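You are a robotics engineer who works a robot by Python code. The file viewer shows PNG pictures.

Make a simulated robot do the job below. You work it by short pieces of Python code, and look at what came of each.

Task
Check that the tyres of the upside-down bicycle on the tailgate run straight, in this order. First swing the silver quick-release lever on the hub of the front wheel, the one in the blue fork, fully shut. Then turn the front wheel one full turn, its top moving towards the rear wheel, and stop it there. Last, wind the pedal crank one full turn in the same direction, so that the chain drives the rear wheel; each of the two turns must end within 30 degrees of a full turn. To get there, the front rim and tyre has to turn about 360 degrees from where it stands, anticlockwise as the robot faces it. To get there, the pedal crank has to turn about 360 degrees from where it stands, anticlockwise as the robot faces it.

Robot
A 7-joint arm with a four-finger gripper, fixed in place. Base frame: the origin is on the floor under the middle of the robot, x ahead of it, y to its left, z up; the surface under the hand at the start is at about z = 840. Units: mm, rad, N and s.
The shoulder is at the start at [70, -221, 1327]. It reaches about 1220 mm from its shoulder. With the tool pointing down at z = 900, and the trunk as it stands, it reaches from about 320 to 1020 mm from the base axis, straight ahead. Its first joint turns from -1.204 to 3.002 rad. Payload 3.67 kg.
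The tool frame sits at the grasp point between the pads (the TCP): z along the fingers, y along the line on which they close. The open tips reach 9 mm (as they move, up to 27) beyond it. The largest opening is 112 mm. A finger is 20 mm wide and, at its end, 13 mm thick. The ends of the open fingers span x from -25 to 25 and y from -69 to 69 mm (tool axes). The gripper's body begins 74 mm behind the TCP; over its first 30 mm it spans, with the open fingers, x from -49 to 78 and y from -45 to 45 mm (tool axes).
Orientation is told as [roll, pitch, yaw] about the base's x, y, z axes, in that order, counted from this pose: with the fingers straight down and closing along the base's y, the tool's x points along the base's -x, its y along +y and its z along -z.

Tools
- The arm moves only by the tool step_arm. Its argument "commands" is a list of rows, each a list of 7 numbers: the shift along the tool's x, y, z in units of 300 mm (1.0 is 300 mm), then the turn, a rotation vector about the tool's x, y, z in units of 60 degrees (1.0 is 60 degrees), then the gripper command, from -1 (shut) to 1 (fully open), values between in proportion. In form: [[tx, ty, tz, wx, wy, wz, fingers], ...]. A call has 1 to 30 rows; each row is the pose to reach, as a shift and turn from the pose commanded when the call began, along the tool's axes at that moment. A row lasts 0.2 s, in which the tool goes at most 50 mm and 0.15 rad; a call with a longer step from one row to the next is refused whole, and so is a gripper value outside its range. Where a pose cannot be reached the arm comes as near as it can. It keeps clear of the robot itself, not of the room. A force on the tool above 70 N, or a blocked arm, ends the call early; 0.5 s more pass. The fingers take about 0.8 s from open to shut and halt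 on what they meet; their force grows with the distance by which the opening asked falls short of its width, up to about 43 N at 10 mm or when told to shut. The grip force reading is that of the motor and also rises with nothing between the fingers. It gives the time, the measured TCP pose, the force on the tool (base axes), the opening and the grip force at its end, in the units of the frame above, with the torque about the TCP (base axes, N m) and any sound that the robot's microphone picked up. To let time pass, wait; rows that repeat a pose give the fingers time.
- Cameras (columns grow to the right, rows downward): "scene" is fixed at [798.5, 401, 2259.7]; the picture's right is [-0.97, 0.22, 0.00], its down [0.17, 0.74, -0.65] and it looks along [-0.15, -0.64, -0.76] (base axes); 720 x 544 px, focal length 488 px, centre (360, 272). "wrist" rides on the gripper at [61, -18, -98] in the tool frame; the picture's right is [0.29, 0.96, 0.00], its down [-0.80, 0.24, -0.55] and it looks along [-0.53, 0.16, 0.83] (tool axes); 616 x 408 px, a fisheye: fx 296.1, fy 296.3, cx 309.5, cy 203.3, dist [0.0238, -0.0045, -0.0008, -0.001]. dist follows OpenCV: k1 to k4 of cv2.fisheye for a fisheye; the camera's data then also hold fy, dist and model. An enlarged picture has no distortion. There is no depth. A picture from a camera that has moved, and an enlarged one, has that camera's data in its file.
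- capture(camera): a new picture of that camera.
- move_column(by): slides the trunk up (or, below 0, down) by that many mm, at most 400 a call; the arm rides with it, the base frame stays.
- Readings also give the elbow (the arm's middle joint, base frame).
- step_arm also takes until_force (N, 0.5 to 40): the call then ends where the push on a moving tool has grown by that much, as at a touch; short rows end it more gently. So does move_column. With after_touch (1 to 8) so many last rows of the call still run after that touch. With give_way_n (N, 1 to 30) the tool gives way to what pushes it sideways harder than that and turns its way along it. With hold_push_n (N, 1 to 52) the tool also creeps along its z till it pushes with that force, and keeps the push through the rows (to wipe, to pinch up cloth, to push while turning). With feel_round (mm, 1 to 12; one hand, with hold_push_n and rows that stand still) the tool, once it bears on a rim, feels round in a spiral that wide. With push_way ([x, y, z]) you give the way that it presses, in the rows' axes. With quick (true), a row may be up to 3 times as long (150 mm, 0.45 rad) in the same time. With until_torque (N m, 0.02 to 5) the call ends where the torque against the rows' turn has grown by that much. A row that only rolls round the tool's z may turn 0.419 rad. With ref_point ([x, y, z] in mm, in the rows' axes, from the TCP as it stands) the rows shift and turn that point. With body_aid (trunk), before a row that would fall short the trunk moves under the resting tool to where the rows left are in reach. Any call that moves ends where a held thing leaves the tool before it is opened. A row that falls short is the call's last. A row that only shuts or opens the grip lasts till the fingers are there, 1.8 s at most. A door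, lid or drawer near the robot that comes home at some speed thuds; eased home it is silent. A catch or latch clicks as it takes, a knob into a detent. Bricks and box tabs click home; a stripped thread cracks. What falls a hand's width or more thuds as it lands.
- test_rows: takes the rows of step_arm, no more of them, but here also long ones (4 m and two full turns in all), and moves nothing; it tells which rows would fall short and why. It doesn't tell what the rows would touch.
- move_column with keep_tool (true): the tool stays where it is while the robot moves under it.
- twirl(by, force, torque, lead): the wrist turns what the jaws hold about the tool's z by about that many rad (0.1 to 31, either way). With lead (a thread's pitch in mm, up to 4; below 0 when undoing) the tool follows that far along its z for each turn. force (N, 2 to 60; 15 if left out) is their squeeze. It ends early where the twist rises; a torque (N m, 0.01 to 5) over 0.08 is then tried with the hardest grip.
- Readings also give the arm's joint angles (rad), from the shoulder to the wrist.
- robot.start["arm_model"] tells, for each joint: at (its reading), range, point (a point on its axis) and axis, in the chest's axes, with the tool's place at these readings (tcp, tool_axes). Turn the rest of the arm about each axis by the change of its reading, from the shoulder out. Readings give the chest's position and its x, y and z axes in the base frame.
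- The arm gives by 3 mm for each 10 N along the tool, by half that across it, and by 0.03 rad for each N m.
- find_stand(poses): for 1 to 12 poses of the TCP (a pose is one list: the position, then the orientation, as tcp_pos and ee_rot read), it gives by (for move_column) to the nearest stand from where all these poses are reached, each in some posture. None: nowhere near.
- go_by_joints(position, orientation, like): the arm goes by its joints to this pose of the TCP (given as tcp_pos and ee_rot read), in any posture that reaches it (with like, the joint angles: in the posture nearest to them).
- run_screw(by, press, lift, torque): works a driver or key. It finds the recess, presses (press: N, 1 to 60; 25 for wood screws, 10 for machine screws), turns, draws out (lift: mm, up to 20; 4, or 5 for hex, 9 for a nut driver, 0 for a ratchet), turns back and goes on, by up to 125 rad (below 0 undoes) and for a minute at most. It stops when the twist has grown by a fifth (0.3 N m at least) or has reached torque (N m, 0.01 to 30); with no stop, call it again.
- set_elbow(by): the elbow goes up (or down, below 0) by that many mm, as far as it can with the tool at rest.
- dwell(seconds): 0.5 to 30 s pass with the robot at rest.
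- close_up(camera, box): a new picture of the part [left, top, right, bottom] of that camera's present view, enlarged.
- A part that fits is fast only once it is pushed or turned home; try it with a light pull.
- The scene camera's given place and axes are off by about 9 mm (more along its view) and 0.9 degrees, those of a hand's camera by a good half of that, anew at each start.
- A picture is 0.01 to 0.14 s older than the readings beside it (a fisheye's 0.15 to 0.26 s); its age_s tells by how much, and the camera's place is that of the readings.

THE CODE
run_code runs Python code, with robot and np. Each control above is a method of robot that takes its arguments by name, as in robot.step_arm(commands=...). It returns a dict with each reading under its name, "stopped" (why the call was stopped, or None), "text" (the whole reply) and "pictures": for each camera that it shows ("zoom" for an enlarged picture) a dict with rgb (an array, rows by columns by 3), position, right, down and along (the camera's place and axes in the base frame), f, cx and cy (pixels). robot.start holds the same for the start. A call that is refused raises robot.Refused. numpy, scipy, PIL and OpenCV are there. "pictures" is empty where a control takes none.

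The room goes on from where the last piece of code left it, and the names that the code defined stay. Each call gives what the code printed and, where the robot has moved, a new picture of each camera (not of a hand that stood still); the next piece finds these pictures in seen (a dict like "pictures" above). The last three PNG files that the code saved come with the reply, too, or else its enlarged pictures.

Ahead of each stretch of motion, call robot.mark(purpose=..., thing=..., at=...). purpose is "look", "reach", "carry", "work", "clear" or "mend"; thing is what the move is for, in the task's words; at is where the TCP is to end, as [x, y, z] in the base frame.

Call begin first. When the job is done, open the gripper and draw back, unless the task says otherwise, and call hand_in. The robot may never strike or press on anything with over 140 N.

Request:
begin()

```text
The code runs in /workdir/runs/start0.
time: 0.0
tcp_pos: [651.4, -5.8, 1682.9]
ee_rot: [0.0, -0.001, 0.002]
ft_force: [0.8, 0.7, 0.0]
torque: [0.01, -0.02, 0.0]
grip_width: 112.2
grip_force: 0.2
joint angles: [2.786, 0.173, 0.78, 1.274, -0.372, -1.712, 0.668]
elbow: [272.5, -286.2, 1801.6]
trunk travel left (down, up): [-775.0, 65.0]
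chest position: [0.3, 0.2, 1327.2]
chest axes: [[1.0, -0.0002, -0.0001], [0.0002, 1.0, 0.0002], [0.0001, -0.0002, 1.0]]
at 0 s; pictures: scene, wrist
```

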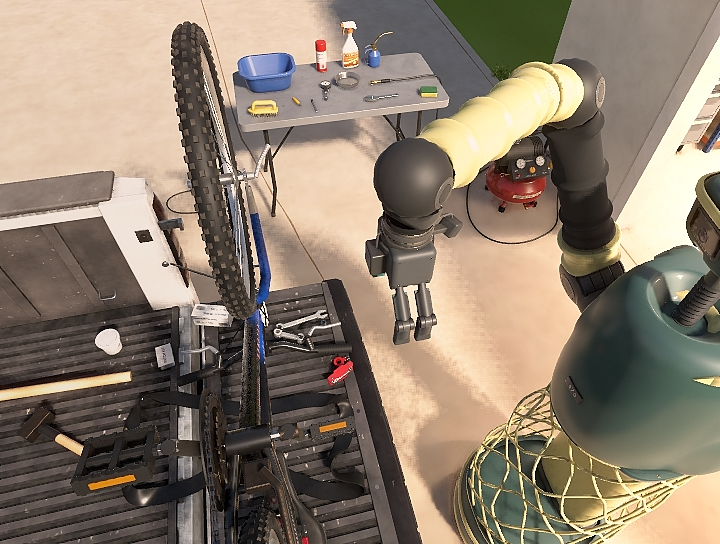

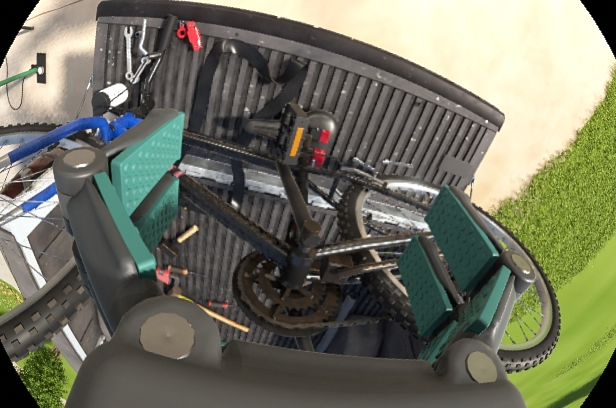

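```python
import json
print(robot.start.keys())
print(robot.start["arm_model"])
for k,v in robot.start["pictures"].items():
    print(k,{a:b for a,b in v.items() if a!='rgb'})
from PIL import Image
def save(p,name):
    Image.fromarray(np.asarray(p['rgb']).astype(np.uint8)).save(name)
r=robot.close_up(camera="scene",box=[190,120,310,210]); z1=r['pictures']['zoom']; save(z1,'z1.png')
print({a:b for a,b in z1.items() if a!='rgb'}, z1['rgb'].shape)
r=robot.close_up(camera="scene",box=[60,350,400,544]); z2=r['pictures']['zoom']; save(z2,'z2.png')
r=robot.close_up(camera="scene",box=[60,10,420,350]); z3=r['pictures']['zoom']; save(z3,'z3.png')
```

```text
dict_keys(['stopped', 'text', 'time', 'tcp_pos', 'ee_rot', 'ft_force', 'torque', 'grip_width', 'grip_force', 'joint angles', 'elbow', 'trunk travel left (down, up)', 'chest position', 'chest axes', 'pictures', 'arm_model'])
{'at': [2.78537, 0.17314, 0.78086, 1.27426, -0.37245, -1.71269, 0.66776], 'range': [[-1.15192, 2.96706], [-0.40143, 2.56563], [-2.56563, 2.56563], [0.03491, 2.51327], [-2.86234, 2.86234], [-2.00713, 2.00713], [-3.00197, 3.00197]], 'point': [[69.8, -135.8, 0.1], [69.8, -221.2, 0.1], [123.4, -248.0, 144.2], [274.3, -285.3, 475.3], [398.1, -204.6, 530.8], [651.9, -4.5, 577.0], [651.9, -4.5, 522.0]], 'axis': [[0.0, -1.0, 0.0002], [0.9372, -0.0001, -0.3487], [0.3435, -0.172, 0.9233], [-0.6171, 0.6998, 0.3599], [0.7775, 0.6128, 0.1415], [0.619, -0.7854, 0.0003], [0.0003, -0.0002, -1.0]], 'slides': [False, False, False, False, False, False, False], 'tcp': [652.0, -4.6, 355.5], 'tool_axes': [[-1.0, 0.0003, -0.0003], [0.0003, 1.0, -0.0002], [0.0003, -0.0002, -1.0]]}
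scene {'position': array([ 798.5,  401. , 2259.7]), 'right': array([-0.9745,  0.2243,  0.    ]), 'down': array([ 0.17  ,  0.7384, -0.6526]), 'along': array([-0.1464, -0.636 , -0.7577]), 'f': 487.6, 'cx': 360.0, 'cy': 272.0, 'age_s': 0.048}
wrist {'position': array([ 590.7,  -23.6, 1782. ]), 'right': array([-0.2872,  0.9578,  0.0019]), 'down': array([0.7975, 0.2381, 0.5544]), 'along': array([ 0.5306,  0.1607, -0.8323]), 'f': 296.1, 'cx': 309.5, 'cy': 203.3, 'fy': 296.3, 'dist': array([ 0.0238, -0.0045, -0.0008, -0.001 ]), 'model': 'fisheye', 'age_s': 0.226}
{'position': array([ 798.5,  401. , 2259.7]), 'right': array([-0.9745,  0.2243,  0.    ]), 'down': array([ 0.17  ,  0.7384, -0.6526]), 'along': array([-0.1464, -0.636 , -0.7577]), 'f': 2925.9, 'cx': 1020.0, 'cy': 914.0, 'age_s': 0.048} (544, 720, 3)
at 0 s; pictures: z1.png, z2.png, z3.png
```

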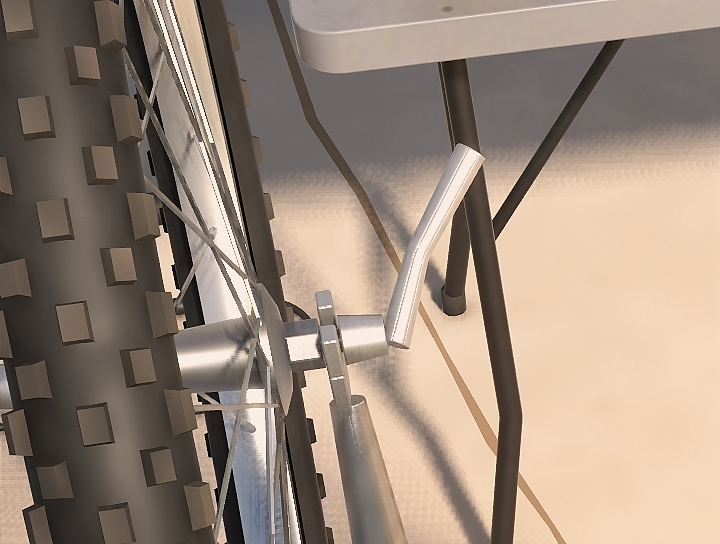

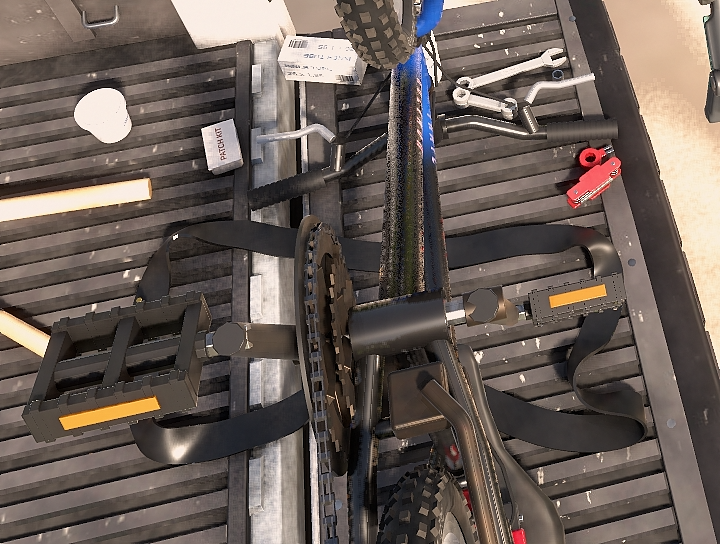

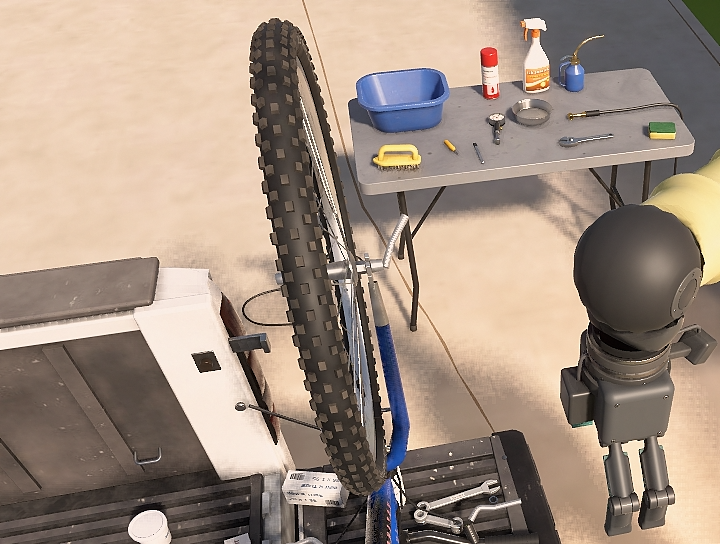

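```python
r=robot.close_up(camera="wrist",box=[200,80,400,340]); w1=r['pictures']['zoom']; save(w1,'w1.png')
print({a:b for a,b in w1.items() if a!='rgb'}, w1['rgb'].shape)
r=robot.close_up(camera="wrist",box=[0,60,200,400]); w2=r['pictures']['zoom']; save(w2,'w2.png')
print({a:b for a,b in w2.items() if a!='rgb'}, w2['rgb'].shape)
S0=robot.start['pictures']['scene']; W0=robot.start['pictures']['wrist']
Image.fromarray(W0['rgb']).resize((1232,816),Image.LANCZOS).save('w0.png')
```

```text
{'position': array([ 590.7,  -23.6, 1782. ]), 'right': array([-0.2872,  0.9578,  0.0019]), 'down': array([0.7975, 0.2381, 0.5544]), 'along': array([ 0.5306,  0.1607, -0.8323]), 'f': 628.7, 'cx': 332.3, 'cy': 289.7, 'age_s': 0.226} (616, 616, 3)
{'position': array([ 590.7,  -23.6, 1782. ]), 'right': array([-0.2872,  0.9578,  0.0019]), 'down': array([0.7975, 0.2381, 0.5544]), 'along': array([ 0.5306,  0.1607, -0.8323]), 'f': 143.6, 'cx': 307.8, 'cy': 307.8, 'age_s': 0.226} (616, 616, 3)
at 0 s; pictures: w1.png, w2.png, w0.png
```

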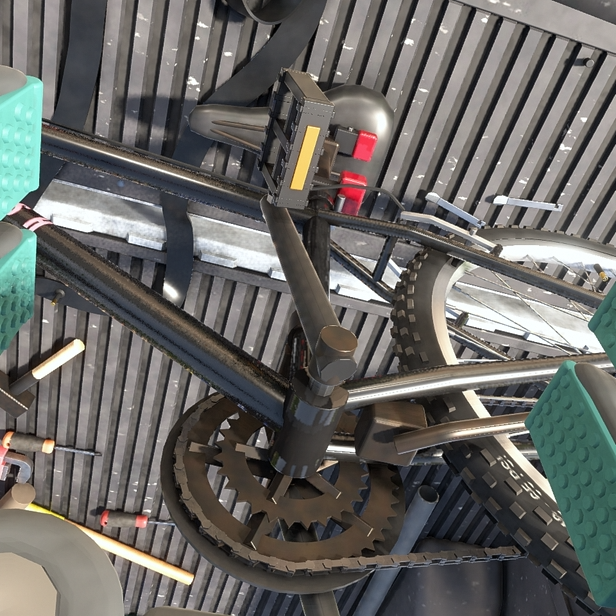

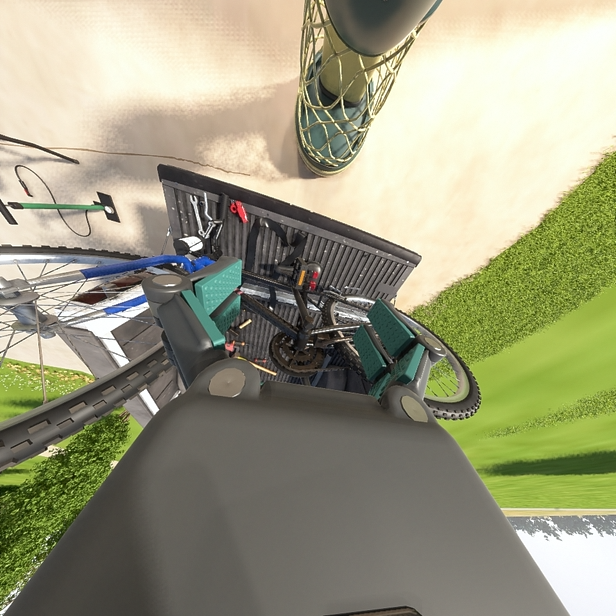

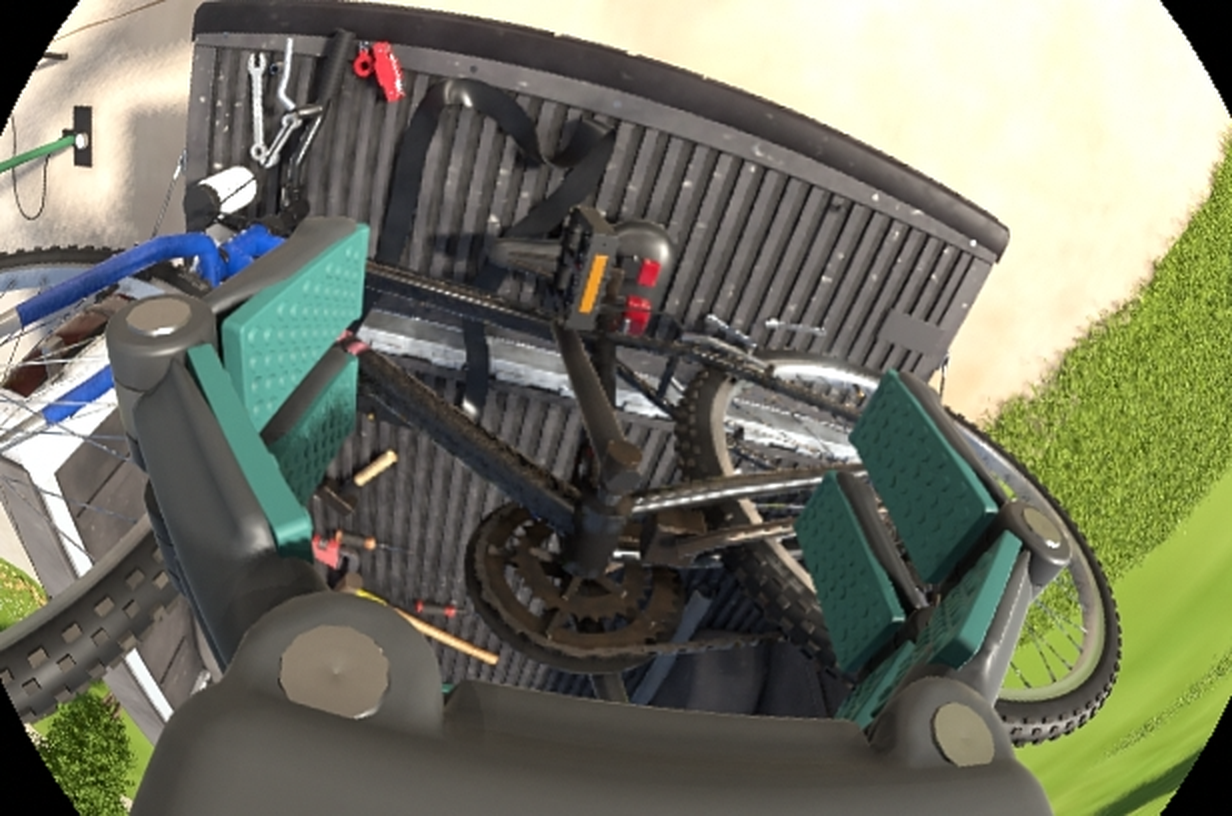

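```python
import cv2
def ray(p,u,v):
    if p.get('model')=='fisheye':
        K=np.array([[p['f'],0,p['cx']],[0,p['fy'],p['cy']],[0,0,1.]])
        x=(u-p['cx'])/p['f']; y=(v-p['cy'])/p['fy']
        thd=np.hypot(x,y); k=p['dist']; th=thd
        for i in range(30):
            th=thd/(1+k[0]*th**2+k[1]*th**4+k[2]*th**6+k[3]*th**8)
        s=np.sin(th)/max(thd,1e-9)
        d=x*s*np.array(p['right'])+y*s*np.array(p['down'])+np.cos(th)*np.array(p['along'])
    else:
        d=(u-p['cx'])/p['f']*np.array(p['right'])+(v-p['cy'])/p['f']*np.array(p['down'])+np.array(p['along'])
    return np.array(p['position'],float), d/np.linalg.norm(d)
def proj(p,X):
    d=np.array(X,float)-p['position']
    x,y,z=d@p['right'],d@p['down'],d@p['along']
    if p.get('model')=='fisheye':
        r=np.hypot(x,y); th=np.arctan2(r,z); k=p['dist']
        thd=th*(1+k[0]*th**2+k[1]*th**4+k[2]*th**6+k[3]*th**8)
        return np.array([p['cx']+p['f']*thd*x/r, p['cy']+p['fy']*thd*y/r])
    return np.array([p['cx']+p['f']*x/z,p['cy']+p['f']*y/z])
def tri(*rays):
    A=np.zeros((3,3));b=np.zeros(3)
    for o,d in rays:
        M=np.eye(3)-np.outer(d,d);A+=M;b+=M@o
    X=np.linalg.solve(A,b)
    return X.round(1),[round(float(np.linalg.norm(np.cross(X-o,d))),1) for o,d in rays]
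print('crank boss',tri(ray(z2,484,305),ray(w1,338,342)))
print('reflector near pedal',tri(ray(z2,578,295),ray(w1,305,158)))
print('red tool',tri(ray(z2,594,184),ray(W0,194,35)))
print('wrench',tri(ray(z2,553,57),ray(W0,129,31)))
print('hub flange?',tri(ray(z1,272,348),ray(w2,18,293)))
r=robot.close_up(camera="wrist",box=[0,130,70,230]); w3=r['pictures']['zoom']; save(w3,'w3.png')
print({a:b for a,b in w3.items() if a!='rgb'}, w3['rgb'].shape)
r=robot.close_up(camera="wrist",box=[260,90,340,190]); w4=r['pictures']['zoom']; save(w4,'w4.png')
r=robot.close_up(camera="scene",box=[255,390,375,480]); z4=r['pictures']['zoom']; save(z4,'z4.png')
```

```text
crank boss (array([ 838.4,   51.6, 1459.3]), [4.2, 4.2])
reflector near pedal (array([ 762.5,    8.4, 1347.6]), [0.5, 0.5])
red tool (array([ 687.3, -351.3,  886.3]), [1.3, 1.3])
wrench (array([ 704.7, -587.2,  886.6]), [6.7, 6.7])
hub flange? (array([ 882. , -545.6, 1532.9]), [10.3, 10.3])
{'position': array([ 590.7,  -23.6, 1782. ]), 'right': array([-0.2872,  0.9578,  0.0019]), 'down': array([0.7975, 0.2381, 0.5544]), 'along': array([ 0.5306,  0.1607, -0.8323]), 'f': 897.6, 'cx': 1539.8, 'cy': 425.7, 'age_s': 0.226} (616, 616, 3)
at 0 s; pictures: w3.png, w4.png, z4.png
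```

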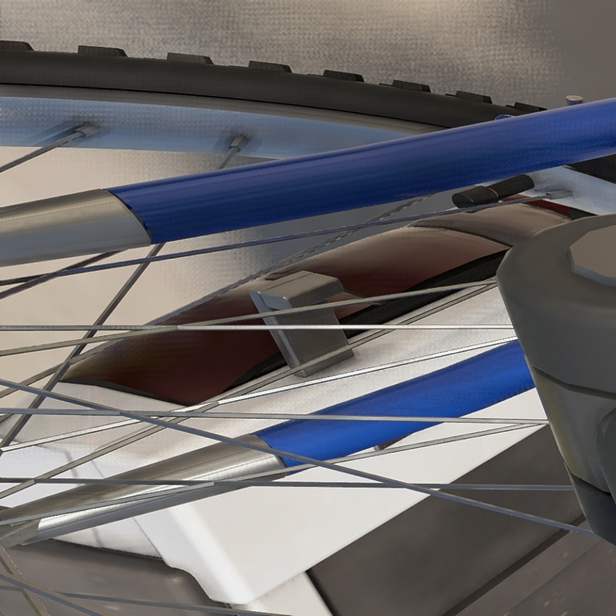

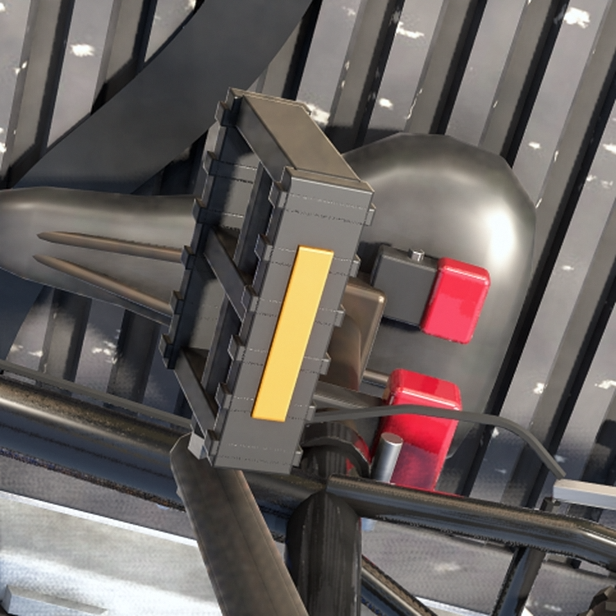

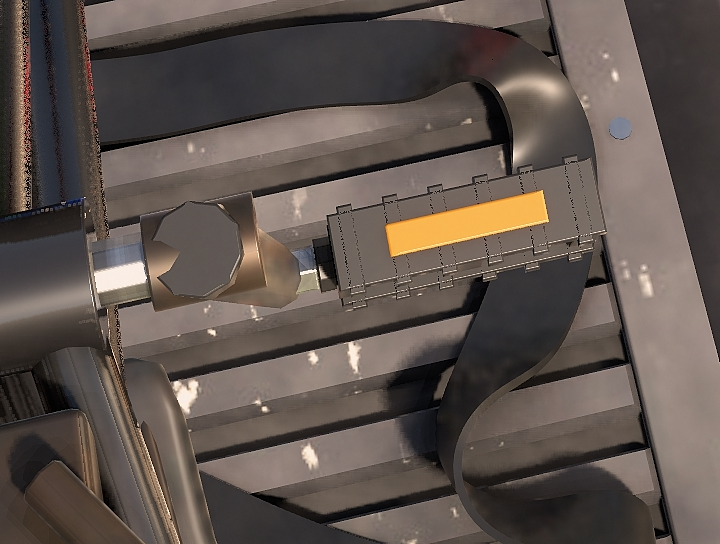

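```python
from scipy.spatial.transform import Rotation as Rot, Slerp
R0=np.diag([-1.,1,-1])
def Rof(e): return Rot.from_euler('xyz',e).as_matrix()@R0
def eul(R): return Rot.from_matrix(R@R0).as_euler('xyz')
def rv(v): return Rot.from_rotvec(np.array(v,float)).as_matrix()
AM=robot.start['arm_model']
def fk(q,chest):
    T=np.eye(4);pts=[]
    for i in range(7):
        a=np.array(AM['axis'][i]);a/=np.linalg.norm(a);p=np.array(AM['point'][i])
        pts.append(T[:3,:3]@p+T[:3,3]+chest)
        Ri=rv(a*(q[i]-AM['at'][i]));Ti=np.eye(4);Ti[:3,:3]=Ri;Ti[:3,3]=p-Ri@p
        T=T@Ti
    return T[:3,:3]@np.array(AM['tcp'])+T[:3,3]+chest, T[:3,:3]@np.array(AM['tool_axes']).T, np.array(pts)
cur={'p':np.array(robot.start['tcp_pos'],float),'R':Rof(robot.start['ee_rot']),'g':1.0}
last=robot.start
def gcmd(w): return float(np.clip(w/56.0-1,-1,1))
def rows_of(poses):
    out=[]
    for p,R,g in poses:
        t=cur['R'].T@(np.array(p)-cur['p'])/300
        w=Rot.from_matrix(cur['R'].T@R).as_rotvec()/np.radians(60)
        out.append([*map(float,t),*map(float,w),float(g)])
    return out
def ease(n,acc=0.25):
    t=np.arange(1,n+1)/n; v=1/(1-acc)
    return np.where(t<acc,0.5*v*t**2/acc,np.where(t>1-acc,1-0.5*v*(1-t)**2/acc,v*(t-acc/2)))
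def line(p1,R1,g1,n=None,start=None,vmax=42,wmax=0.125):
    p0,Ra,g0=start if start is not None else (cur['p'],cur['R'],cur['g'])
    w=Rot.from_matrix(Ra.T@R1).as_rotvec(); p1=np.array(p1,float)
    if n is None: n=int(max(3,np.ceil(max(np.linalg.norm(p1-p0)/vmax,np.linalg.norm(w)/wmax)/0.75)))
    return [(p0+(p1-p0)*s,Ra@rv(w*s),g0+(g1-g0)*s) for s in ease(n)]
def show(r):
    print({k:r.get(k) for k in ['stopped','time','tcp_pos','ee_rot','ft_force','torque','grip_width','grip_force','joint angles','elbow','chest position']})
    extra=[l for l in r['text'].split('\n') if not any(l.startswith(k) for k in ['time','tcp_pos','ee_rot','ft_force','torque','grip_','joint angles','elbow','chest','trunk'])]
    print(extra)
def run(poses,**kw):
    global last
    r=robot.step_arm(commands=rows_of(poses),**kw); last=r
    if r['stopped'] or kw:
        cur['p']=np.array(r['tcp_pos'],float);cur['R']=Rof(r['ee_rot'])
    else:
        cur['p']=np.array(poses[-1][0],float);cur['R']=poses[-1][1]
    cur['g']=poses[-1][2]
    show(r);return r
def test(poses):
    r=robot.test_rows(commands=rows_of(poses));print(r['text']);return r
P=line([620,-520,1570],Rof([0,-np.radians(60),0]),1.0)
print(len(P));r=test(P);print(r.keys())
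```

```text
17
every row is in reach
dict_keys(['stopped', 'text', 'every row is in reach', 'pictures'])
at 0 s; pictures: scene, wrist
```

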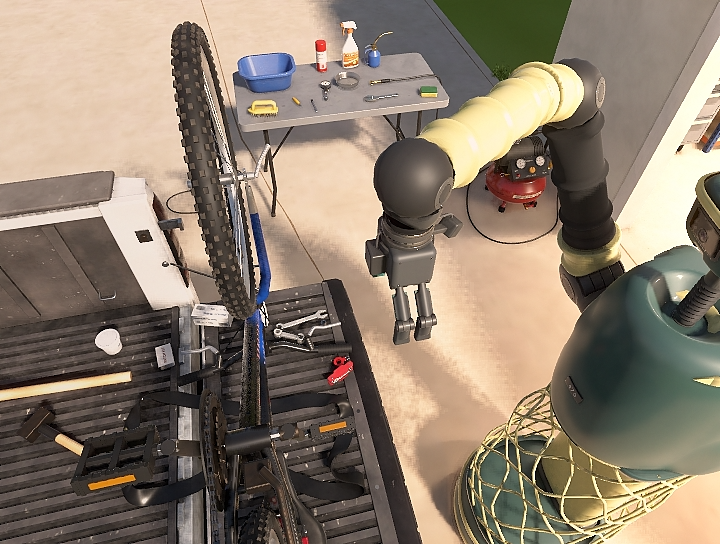

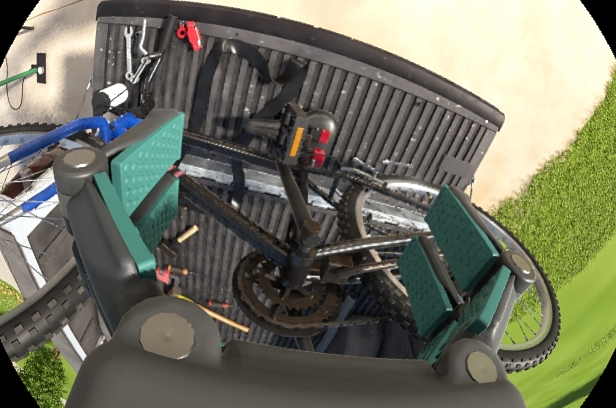

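```python
robot.mark(purpose="reach",thing="quick-release lever",at=[620,-520,1570])
r=run(P)
W1=robot.capture(camera="wrist")['pictures']['wrist']
Image.fromarray(W1['rgb']).resize((1232,816),Image.LANCZOS).save('w0.png')
print({a:b for a,b in W1.items() if a!='rgb'})
print(proj(W1,[820,-550,1540]))
```

```text
{'stopped': None, 'time': 3.9, 'tcp_pos': [620.3, -520.9, 1570.5], 'ee_rot': [0.0, -1.047, -0.007], 'ft_force': [-1.0, 0.0, -0.2], 'torque': [-0.01, -0.04, 0.02], 'grip_width': 112.2, 'grip_force': 0.2, 'joint angles': [2.686, 1.492, 1.22, 2.044, -1.702, -1.321, 0.571], 'elbow': [116.9, -734.5, 1386.0], 'chest position': [0.2, 0.1, 1327.1]}
["joints allow a turn about the tool's z of: [2.443, -3.491]"]
{'position': array([ 503.2, -539. , 1567.7]), 'right': array([-0.1385,  0.9586, -0.2485]), 'down': array([-0.079 ,  0.2394,  0.9677]), 'along': array([0.9872, 0.1538, 0.0426]), 'f': 296.1, 'cx': 309.5, 'cy': 203.3, 'fy': 296.3, 'dist': array([ 0.0238, -0.0045, -0.0008, -0.001 ]), 'model': 'fisheye', 'age_s': 0.234}
[264.81800611 152.07170002]
at 4 s; pictures: scene, wrist, w0.png
```

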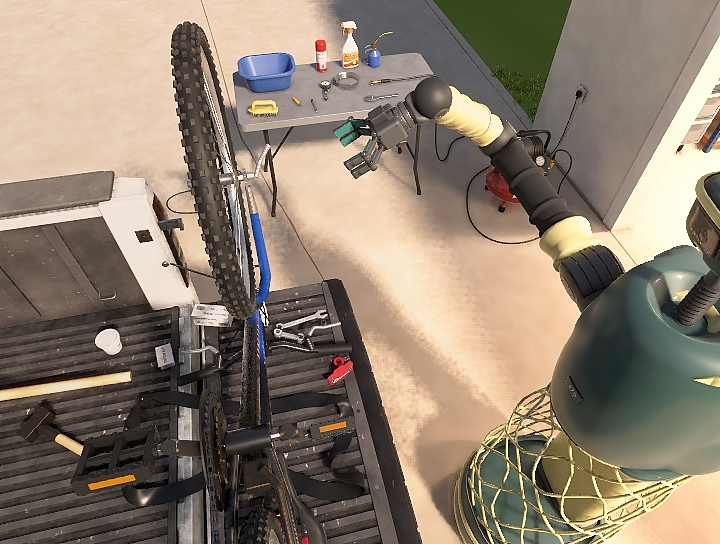

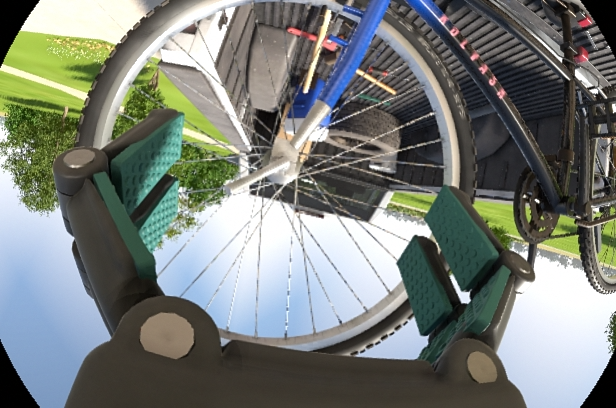

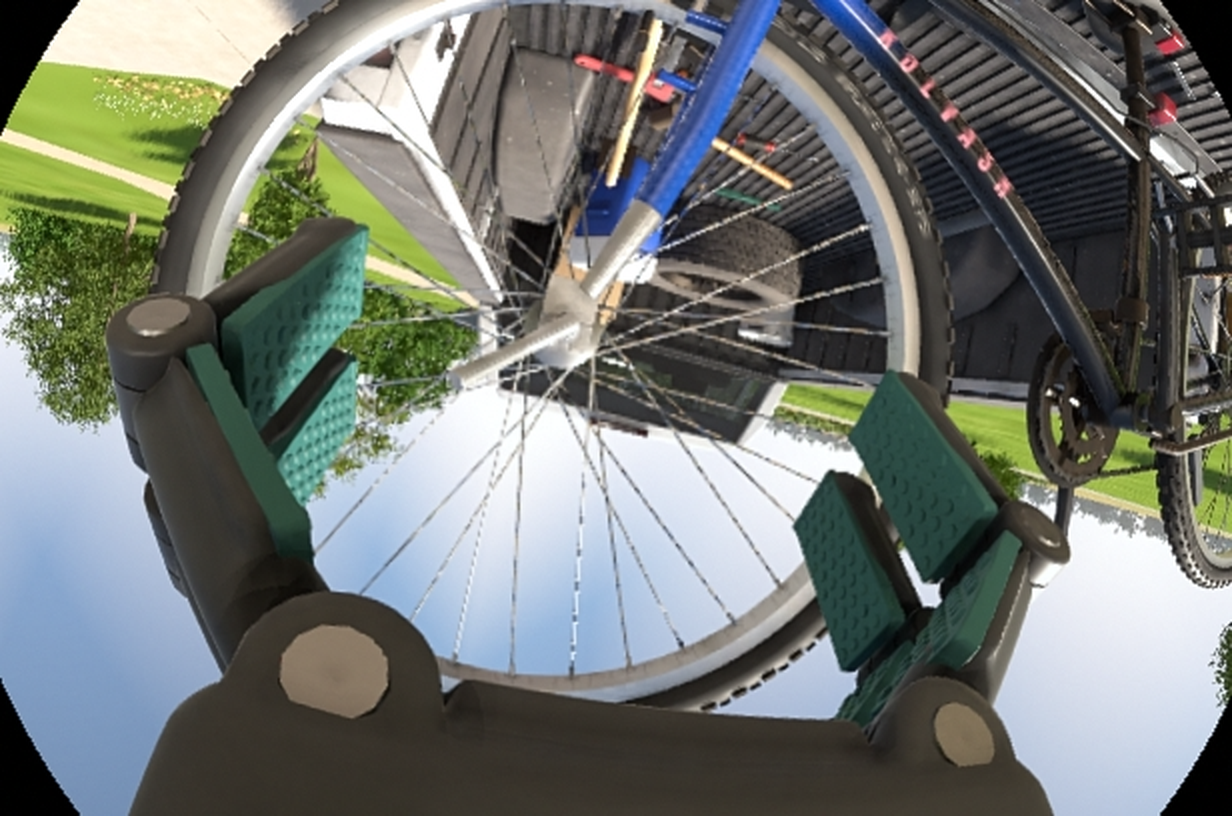

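```python
r=robot.close_up(camera="wrist",box=[215,120,325,215]); w5=r['pictures']['zoom']; save(w5,'w5.png')
print({a:b for a,b in w5.items() if a!='rgb'}, w5['rgb'].shape)
r=robot.close_up(camera="wrist",box=[100,10,470,350]); w6=r['pictures']['zoom']; save(w6,'w6.png')
print({a:b for a,b in w6.items() if a!='rgb'}, w6['rgb'].shape)
r=robot.close_up(camera="scene",box=[225,135,285,195]); z5=r['pictures']['zoom']; save(z5,'z5.png')
print({a:b for a,b in z5.items() if a!='rgb'}, z5['rgb'].shape)
```

```text
{'position': array([ 503.2, -539. , 1567.7]), 'right': array([-0.1385,  0.9586, -0.2485]), 'down': array([-0.079 ,  0.2394,  0.9677]), 'along': array([0.9872, 0.1538, 0.0426]), 'f': 1572.1, 'cx': 531.5, 'cy': 510.1, 'age_s': 0.234} (616, 616, 3)
{'position': array([ 503.2, -539. , 1567.7]), 'right': array([-0.1385,  0.9586, -0.2485]), 'down': array([-0.079 ,  0.2394,  0.9677]), 'along': array([0.9872, 0.1538, 0.0426]), 'f': 356.4, 'cx': 363.6, 'cy': 358.9, 'age_s': 0.234} (616, 616, 3)
{'position': array([ 798.5,  401. , 2259.7]), 'right': array([-0.9745,  0.2243,  0.    ]), 'down': array([ 0.17  ,  0.7384, -0.6526]), 'along': array([-0.1464, -0.636 , -0.7577]), 'f': 4421.3, 'cx': 1312.0, 'cy': 1242.1, 'age_s': 0.022} (544, 720, 3)
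at 4 s; pictures: w5.png, w6.png, z5.png
```

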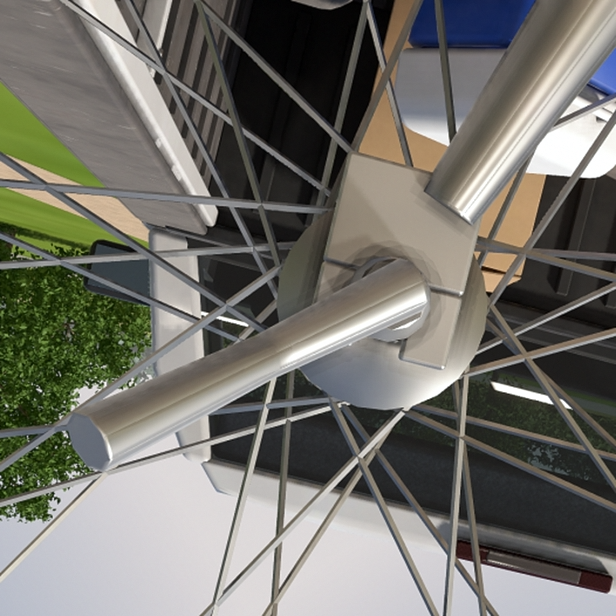

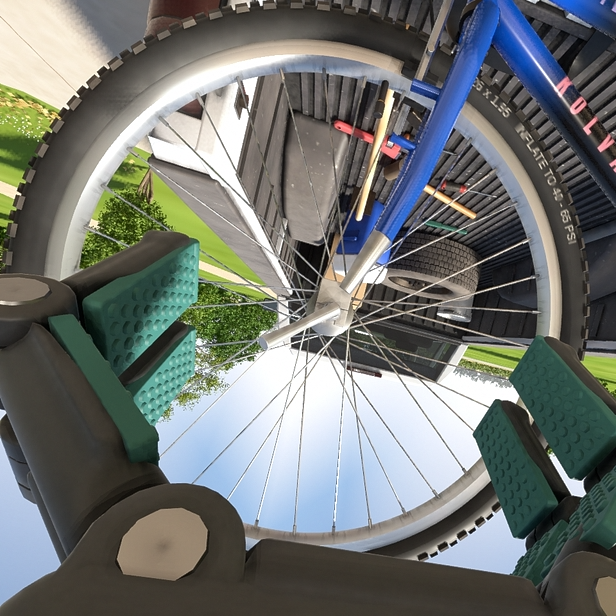

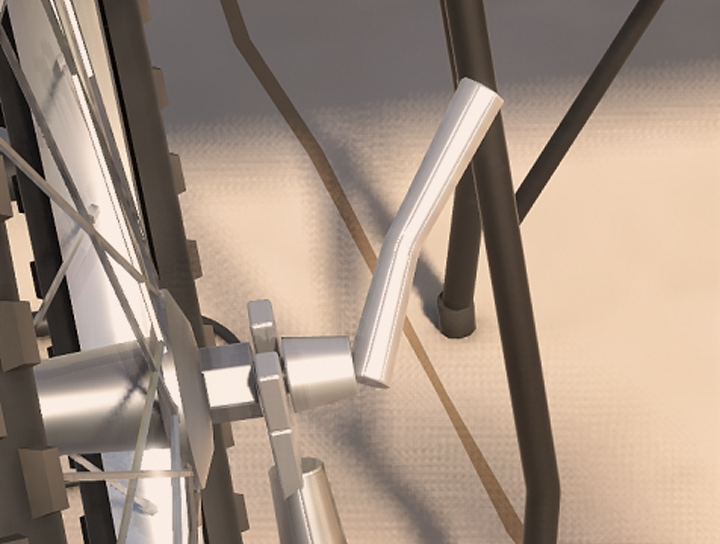

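```python
tip=tri(ray(w5,88,442),ray(z5,484,89));print('tip',tip)
base=tri(ray(w5,414,287),ray(z5,372,381));print('base',base)
bend=tri(ray(w5,280,346),ray(z5,403,243));print('bend',bend)
print('fork end',tri(ray(w5,450,200),ray(z5,300,466)))
print('blue start',tri(ray(w6,379,236),ray(z3,382,326)), tri(ray(w6,379,236),ray(w3,128,214)))
d=tip[0]-base[0];print(d,np.linalg.norm(d))
print(bend[0]-base[0],tip[0]-bend[0])
r=robot.close_up(camera="wrist",box=[500,120,616,290]); w7=r['pictures']['zoom']; save(w7,'w7.png')
print({a:b for a,b in w7.items() if a!='rgb'}, w7['rgb'].shape)
r=robot.close_up(camera="wrist",box=[255,135,315,190]); w8=r['pictures']['zoom']; save(w8,'w8.png')
```

```text
tip (array([ 789.9, -577.7, 1592.3]), [5.8, 5.8])
base (array([ 829.2, -526.4, 1547. ]), [4.8, 4.8])
bend (array([ 816. , -550.5, 1567.5]), [6.8, 6.8])
fork end (array([ 850.9, -522.8, 1525.5]), [5.5, 5.5])
blue start (array([ 851.4, -501.1, 1464.7]), [1.5, 1.5]) (array([ 859.6, -497.9, 1458.4]), [2.8, 2.8])
[-39.3 -51.3  45.3] 78.91938925257853
[-13.2 -24.1  20.5] [-26.1 -27.2  24.8]
{'position': array([ 503.2, -539. , 1567.7]), 'right': array([-0.1385,  0.9586, -0.2485]), 'down': array([-0.079 ,  0.2394,  0.9677]), 'along': array([0.9872, 0.1538, 0.0426]), 'f': 640.7, 'cx': -474.8, 'cy': 301.2, 'age_s': 0.234} (616, 616, 3)
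at 4 s; pictures: w7.png, w8.png
```

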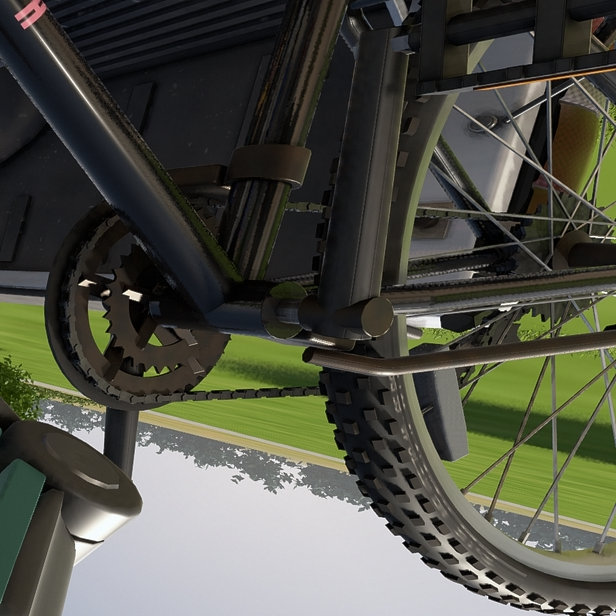

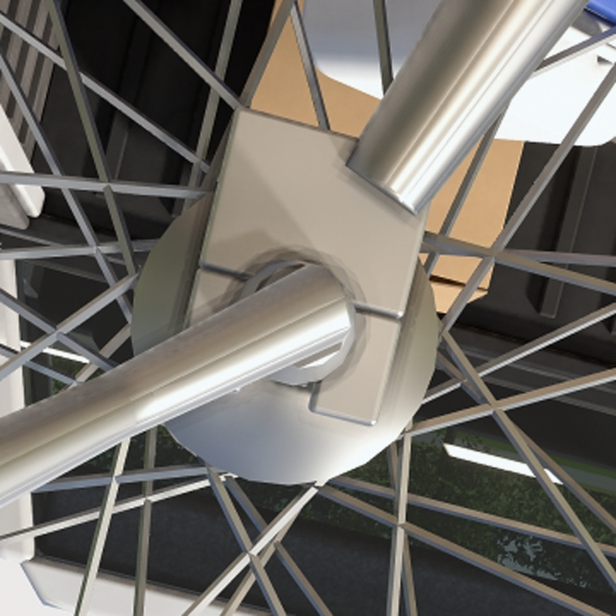

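```python
r=robot.close_up(camera="wrist",box=[300,10,480,200]); wa=r['pictures']['zoom']; save(wa,'wa.png')
r=robot.close_up(camera="wrist",box=[70,0,260,150]); wb=r['pictures']['zoom']; save(wb,'wb.png')
r=robot.close_up(camera="wrist",box=[170,220,420,360]); wc=r['pictures']['zoom']; save(wc,'wc.png')
for w in (wa,wb,wc): print(w['f'],w['cx'],w['cy'],w['rgb'].shape)
```

```text
720.0 45.8 623.8 (616, 616, 3)
543.2 708.3 658.2 (616, 616, 3)
621.1 348.3 94.7 (616, 616, 3)
at 4 s; pictures: wa.png, wb.png, wc.png
```

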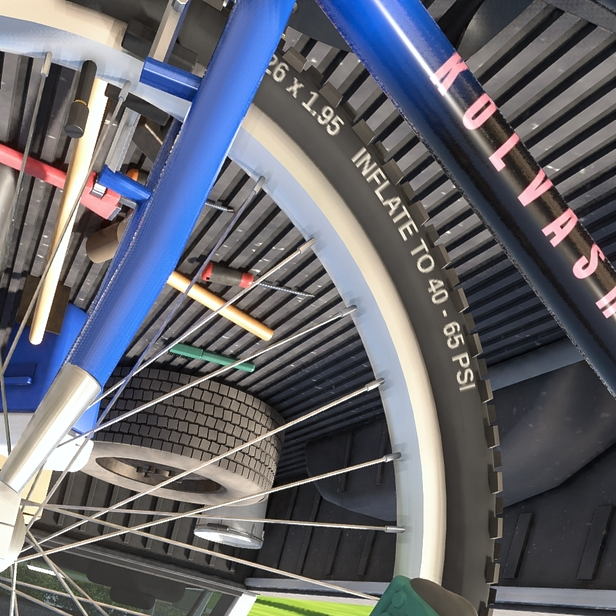

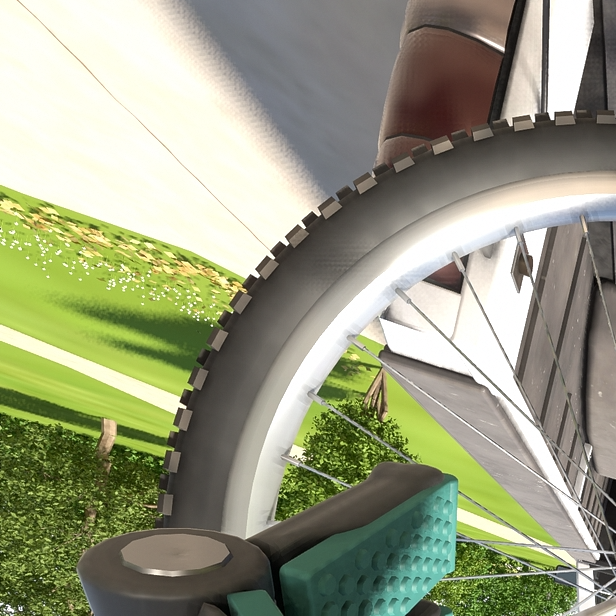

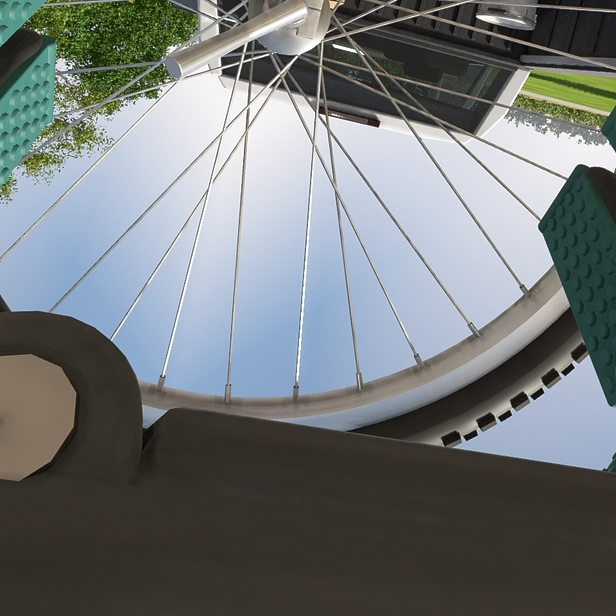

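```python
from scipy.optimize import least_squares
nips=[(wa,p) for p in [(50,53),(128,83),(262,178),(313,240),(355,308),(383,382),(400,456),(403,529)]]+[(wb,p) for p in [(583,214),(517,227),(453,252),(396,287),(349,335),(310,392),(282,457),(270,523)]]+[(wc,p) for p in [(159,391),(227,402),(295,402),(360,391),(422,367),(478,336),(529,295)]]
def onx(p,u,v,x):
    o,d=ray(p,u,v);return o+d*(x-o[0])/d[0]
pts=np.array([onx(w,*p,894) for w,p in nips])
f=lambda a:np.hypot(pts[:,1]-a[0],pts[:,2]-a[1])-a[2]
s=least_squares(f,[-526,1547,270]);print(s.x,s.fun.round(1))
ang=np.degrees(np.arctan2(pts[:,2]-s.x[1],-(pts[:,1]-s.x[0])));print(ang.round(1))
for N in (32,36):
    st=360/N
    a0=np.angle(np.mean(np.exp(1j*np.radians(ang)*N)))/N
    k=np.round((ang-np.degrees(a0))/st)
    def res(a):
        Rw=rv([0,a[4],a[5]]);c=np.array([894,a[0],a[1]]);out=[]
        for (w,p),kk in zip(nips,k):
            t=a[3]+np.radians(st)*kk
            out+=list(proj(w,c+Rw@np.array([0,-np.cos(t),np.sin(t)])*a[2])-p)
        return out
    s2=least_squares(res,[*s.x,a0,0,0]);print(N,s2.x[:3],np.degrees(s2.x[3:]),np.std(s2.fun))
c=np.array([894,*s.x[:2]])
for nm,w,p in [('valve',wa,(90,62)),('PSI end',wa,(466,388)),('26',wa,(270,62)),('tread',wa,(501,495)),('carcass',wa,(491,480)),('tread',wb,(236,292)),('carc',wb,(252,282)),('rim out',wa,(444,500))]:
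    X=onx(w,*p,894)-c;print(nm,np.hypot(X[1],X[2]).round(1),np.degrees(np.arctan2(X[2],-X[1])).round(1))
```

```text
[-528.78724369 1546.65213323  250.35652685] [-0.  -0.3 -0.2 -0.8  0.  -0.4  0.4 -0.   0.9  0.4  0.6  1.3  0.  -0.4
 -0.6 -1.9  0.   0.2  0.8  1.2 -0.2 -0.3 -0.8]
[ -85.1  -94.9 -114.8 -124.8 -134.9 -145.1 -155.  -164.6  -65.3  -55.2
  -45.   -35.1  -25.3  -15.2   -4.8    5.    85.5   95.5  105.5  115.4
  125.5  135.4  145.7]
32 [-522.98146136 1550.98811053  250.0239542 ] [ 2.86522969  1.54550457 -2.10898483] 14.484790639583656
36 [-527.6983536  1545.93431313  250.37504898] [-4.80392999 -0.23427752 -0.3897798 ] 1.0048946110328572
valve 252.3 -89.9
PSI end 299.1 -148.8
26 300.6 -108.0
tread 313.5 -161.0
carcass 307.3 -159.3
tread 313.8 -20.8
carc 310.2 -22.8
rim out 276.5 -161.1
at 4 s; pictures: none, as the robot has not moved
```

```python
H=np.array([830,-527.5,1546.]); nn=np.array([-1.,0,0])
ua=np.radians(41.5); uu=np.array([0,-np.cos(ua),np.sin(ua)])
def lever_pose(E,psi,H=None,uu_=None,g=-1.0):
    H_=globals()['H'] if H is None else H; u=uu if uu_ is None else uu_
    ps=np.radians(psi)
    z=-(np.cos(ps)*u+np.sin(ps)*nn); x=-np.sin(ps)*u+np.cos(ps)*nn; y=np.cross(z,x)
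    R=np.column_stack([x,y,z]); e=H_+E[0]*u+E[1]*nn
    return (e-25*x-27*z,R,g)
pre=lever_pose((93,67),65);print(pre[0],eul(pre[1]))
P=line(*pre);print(len(P))
sw=[lever_pose((70,17),65)]+[lever_pose((62*np.cos(np.radians(a)),62*np.sin(np.radians(a))),65+40*(a-20)/150) for a in range(20,171,15)]
test(P+sw)
```

```text
[ 749.09514629 -622.66859593 1630.19806121] [ 1.21298946 -0.64417342 -1.01391719]
10
would fall short: row 22 (row 22: joint 5 at its end (1 is at the shoulder); short by 13.0 mm and 0.07 rad; another posture of the arm reaches the last pose; with body_aid the robot looks for a place from which the rows are in reach)
at 4 s; pictures: scene, wrist
```

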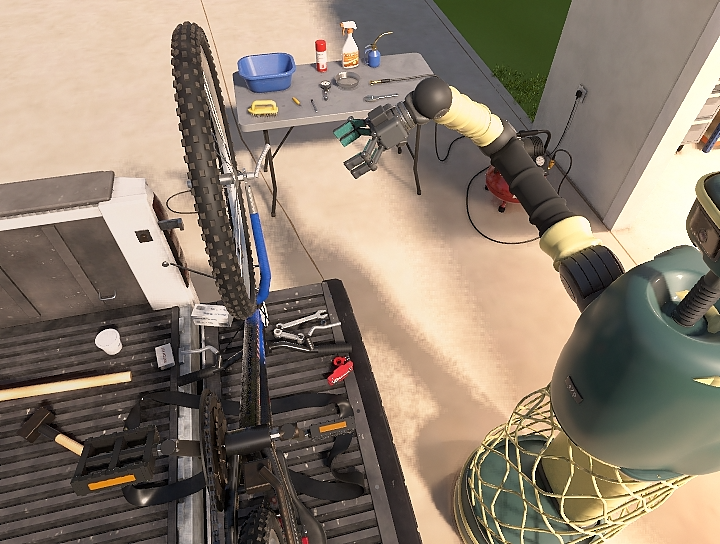

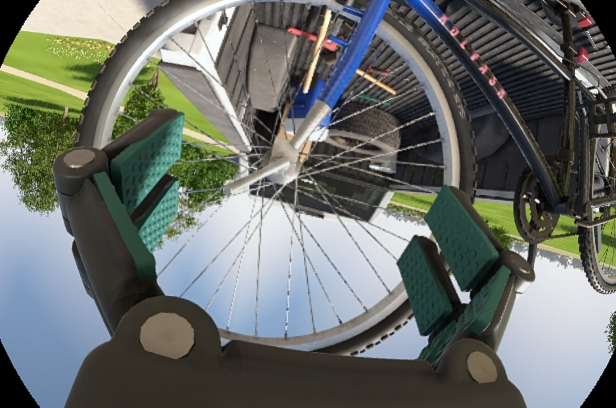

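```python
RNG=np.array(AM['range'])
def jac(q,chest):
    T=np.eye(4);ax=[];pt=[]
    for i in range(7):
        a=np.array(AM['axis'][i]);a/=np.linalg.norm(a);p=np.array(AM['point'][i])
        ax.append(T[:3,:3]@a);pt.append(T[:3,:3]@p+T[:3,3]+chest)
        Ri=rv(a*(q[i]-AM['at'][i]));Ti=np.eye(4);Ti[:3,:3]=Ri;Ti[:3,3]=p-Ri@p;T=T@Ti
    p=T[:3,:3]@np.array(AM['tcp'])+T[:3,3]+chest;R=T[:3,:3]@np.array(AM['tool_axes']).T
    J=np.array([np.r_[np.cross(a,p-b)/300,a] for a,b in zip(ax,pt)]).T
    return p,R,J,np.array(pt)
def ik(q,pt,Rt,chest,it=40):
    q=np.array(q,float)
    for i in range(it):
        p,R,J,pts=jac(q,chest)
        e=np.r_[(pt-p)/300,Rot.from_matrix(Rt@R.T).as_rotvec()]
        if np.linalg.norm(e)<1e-4:break
        dq=J.T@np.linalg.solve(J@J.T+1e-4*np.eye(6),e)
        q+=dq*min(1,0.2/np.abs(dq).max())
    return q,np.linalg.norm(e),pts
def sim(q,poses,chest,every=1,pr=True):
    out=[]
    for i,(p,R,g) in enumerate(poses):
        q,e,pts=ik(q,p,R,chest);out.append(q)
        if pr and (i%every==0 or i==len(poses)-1): print(i,np.round(p),q.round(2),'elb',pts[3].round(),'ERR' if e>1e-3 else '', 'LIM' if ((q<RNG[:,0])|(q>RNG[:,1])).any() else '')
    return np.array(out)
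ch=np.array(last['chest position']);q=np.array(last['joint angles'])
Q=sim(q,P+sw,ch,2)
def swivel(q,pt,Rt,chest,n=14,ds=0.2):
    res=[]
    for sg in (-1,1):
        qq=q.copy();prev=None
        for k in range(n):
            p,R,J,pts=jac(qq,chest);v=np.linalg.svd(J)[2][-1]
            if prev is None: v=v*np.sign(v[0])*sg
            elif v@prev<0: v=-v
            prev=v;qq,e,pts=ik(qq+ds*v,pt,Rt,chest);res.append((sg*(k+1),qq.copy(),pts[3]))
    return sorted(res,key=lambda a:a[0])
for k,qq,el in swivel(Q[-1],sw[-1][0],sw[-1][1],ch,8,0.3): print(k,qq.round(2),el.round())
```

```text
0 [ 623. -523. 1572.] [ 2.68  1.49  1.22  2.03 -1.69 -1.3   0.57] elb [ 114. -737. 1388.]  
2 [ 650. -544. 1584.] [ 2.66  1.48  1.21  1.93 -1.61 -1.21  0.62] elb [ 118. -736. 1392.]  
4 [ 685. -571. 1600.] [ 2.63  1.46  1.2   1.8  -1.49 -1.09  0.67] elb [ 126. -734. 1401.]  
6 [ 719. -599. 1616.] [ 2.59  1.43  1.19  1.67 -1.35 -0.98  0.7 ] elb [ 138. -731. 1412.]  
8 [ 746. -620. 1629.] [ 2.55  1.4   1.19  1.57 -1.23 -0.89  0.72] elb [ 149. -728. 1421.]  
10 [ 799. -605. 1615.] [ 2.48  1.33  1.17  1.51 -1.18 -0.79  0.71] elb [ 179. -717. 1444.]  
12 [ 778. -590. 1602.] [ 2.52  1.39  1.14  1.64 -1.35 -0.73  0.86] elb [ 157. -726. 1422.]  
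14 [ 753. -570. 1584.] [ 2.55  1.47  1.11  1.82 -1.69 -0.66  1.18] elb [ 132. -735. 1390.]  
16 [ 744. -544. 1560.] [ 2.53  1.5   1.09  1.97 -2.12 -0.63  1.56] elb [ 123. -738. 1374.]  
18 [ 751. -519. 1538.] [ 2.46  1.48  1.07  2.06 -2.55 -0.68  1.97] elb [ 133. -736. 1378.]  
20 [ 773. -500. 1522.] [ 2.37  1.41  1.05  2.08 -2.9  -0.8   2.29] elb [ 162. -729. 1397.]  LIM
21 [ 787. -495. 1517.] [ 2.33  1.37  1.05  2.07 -3.02 -0.87  2.41] elb [ 182. -724. 1408.]  LIM
-8 [ 0.86  1.17  2.78  2.07 -2.91 -0.96  1.83] [ 254. -695. 1213.]
-7 [ 0.99  1.27  2.58  2.07 -2.93 -0.93  1.97] [ 233. -711. 1257.]
-6 [ 1.16  1.32  2.37  2.07 -2.95 -0.91  2.07] [ 219. -719. 1291.]
-5 [ 1.35  1.36  2.15  2.07 -2.96 -0.9   2.14] [ 210. -723. 1316.]
-4 [ 1.54  1.38  1.93  2.07 -2.97 -0.89  2.2 ] [ 203. -725. 1336.]
-3 [ 1.74  1.39  1.71  2.07 -2.99 -0.89  2.25] [ 197. -726. 1354.]
-2 [ 1.94  1.39  1.49  2.07 -3.   -0.88  2.3 ] [ 192. -726. 1371.]
-1 [ 2.13  1.38  1.27  2.07 -3.01 -0.88  2.35] [ 187. -725. 1389.]
1 [ 2.52  1.34  0.83  2.07 -3.04 -0.87  2.48] [ 176. -720. 1433.]
2 [ 2.69  1.28  0.62  2.07 -3.07 -0.86  2.58] [ 169. -714. 1465.]
3 [ 2.84  1.2   0.42  2.07 -3.1  -0.85  2.71] [ 162. -701. 1509.]
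4 [ 2.93  1.09  0.25  2.07 -3.15 -0.85  2.88] [ 156. -678. 1564.]
5 [ 2.98  0.95  0.11  2.07 -3.2  -0.86  3.09] [ 155. -641. 1625.]
6 [ 2.99  0.79 -0.01  2.07 -3.26 -0.87  3.31] [ 160. -591. 1683.]
7 [ 2.98  0.63 -0.11  2.07 -3.31 -0.9   3.53] [ 172. -531. 1734.]
8 [ 2.95  0.47 -0.2   2.07 -3.36 -0.93  3.75] [ 192. -461. 1774.]
at 4 s; pictures: none, as the robot has not moved
```

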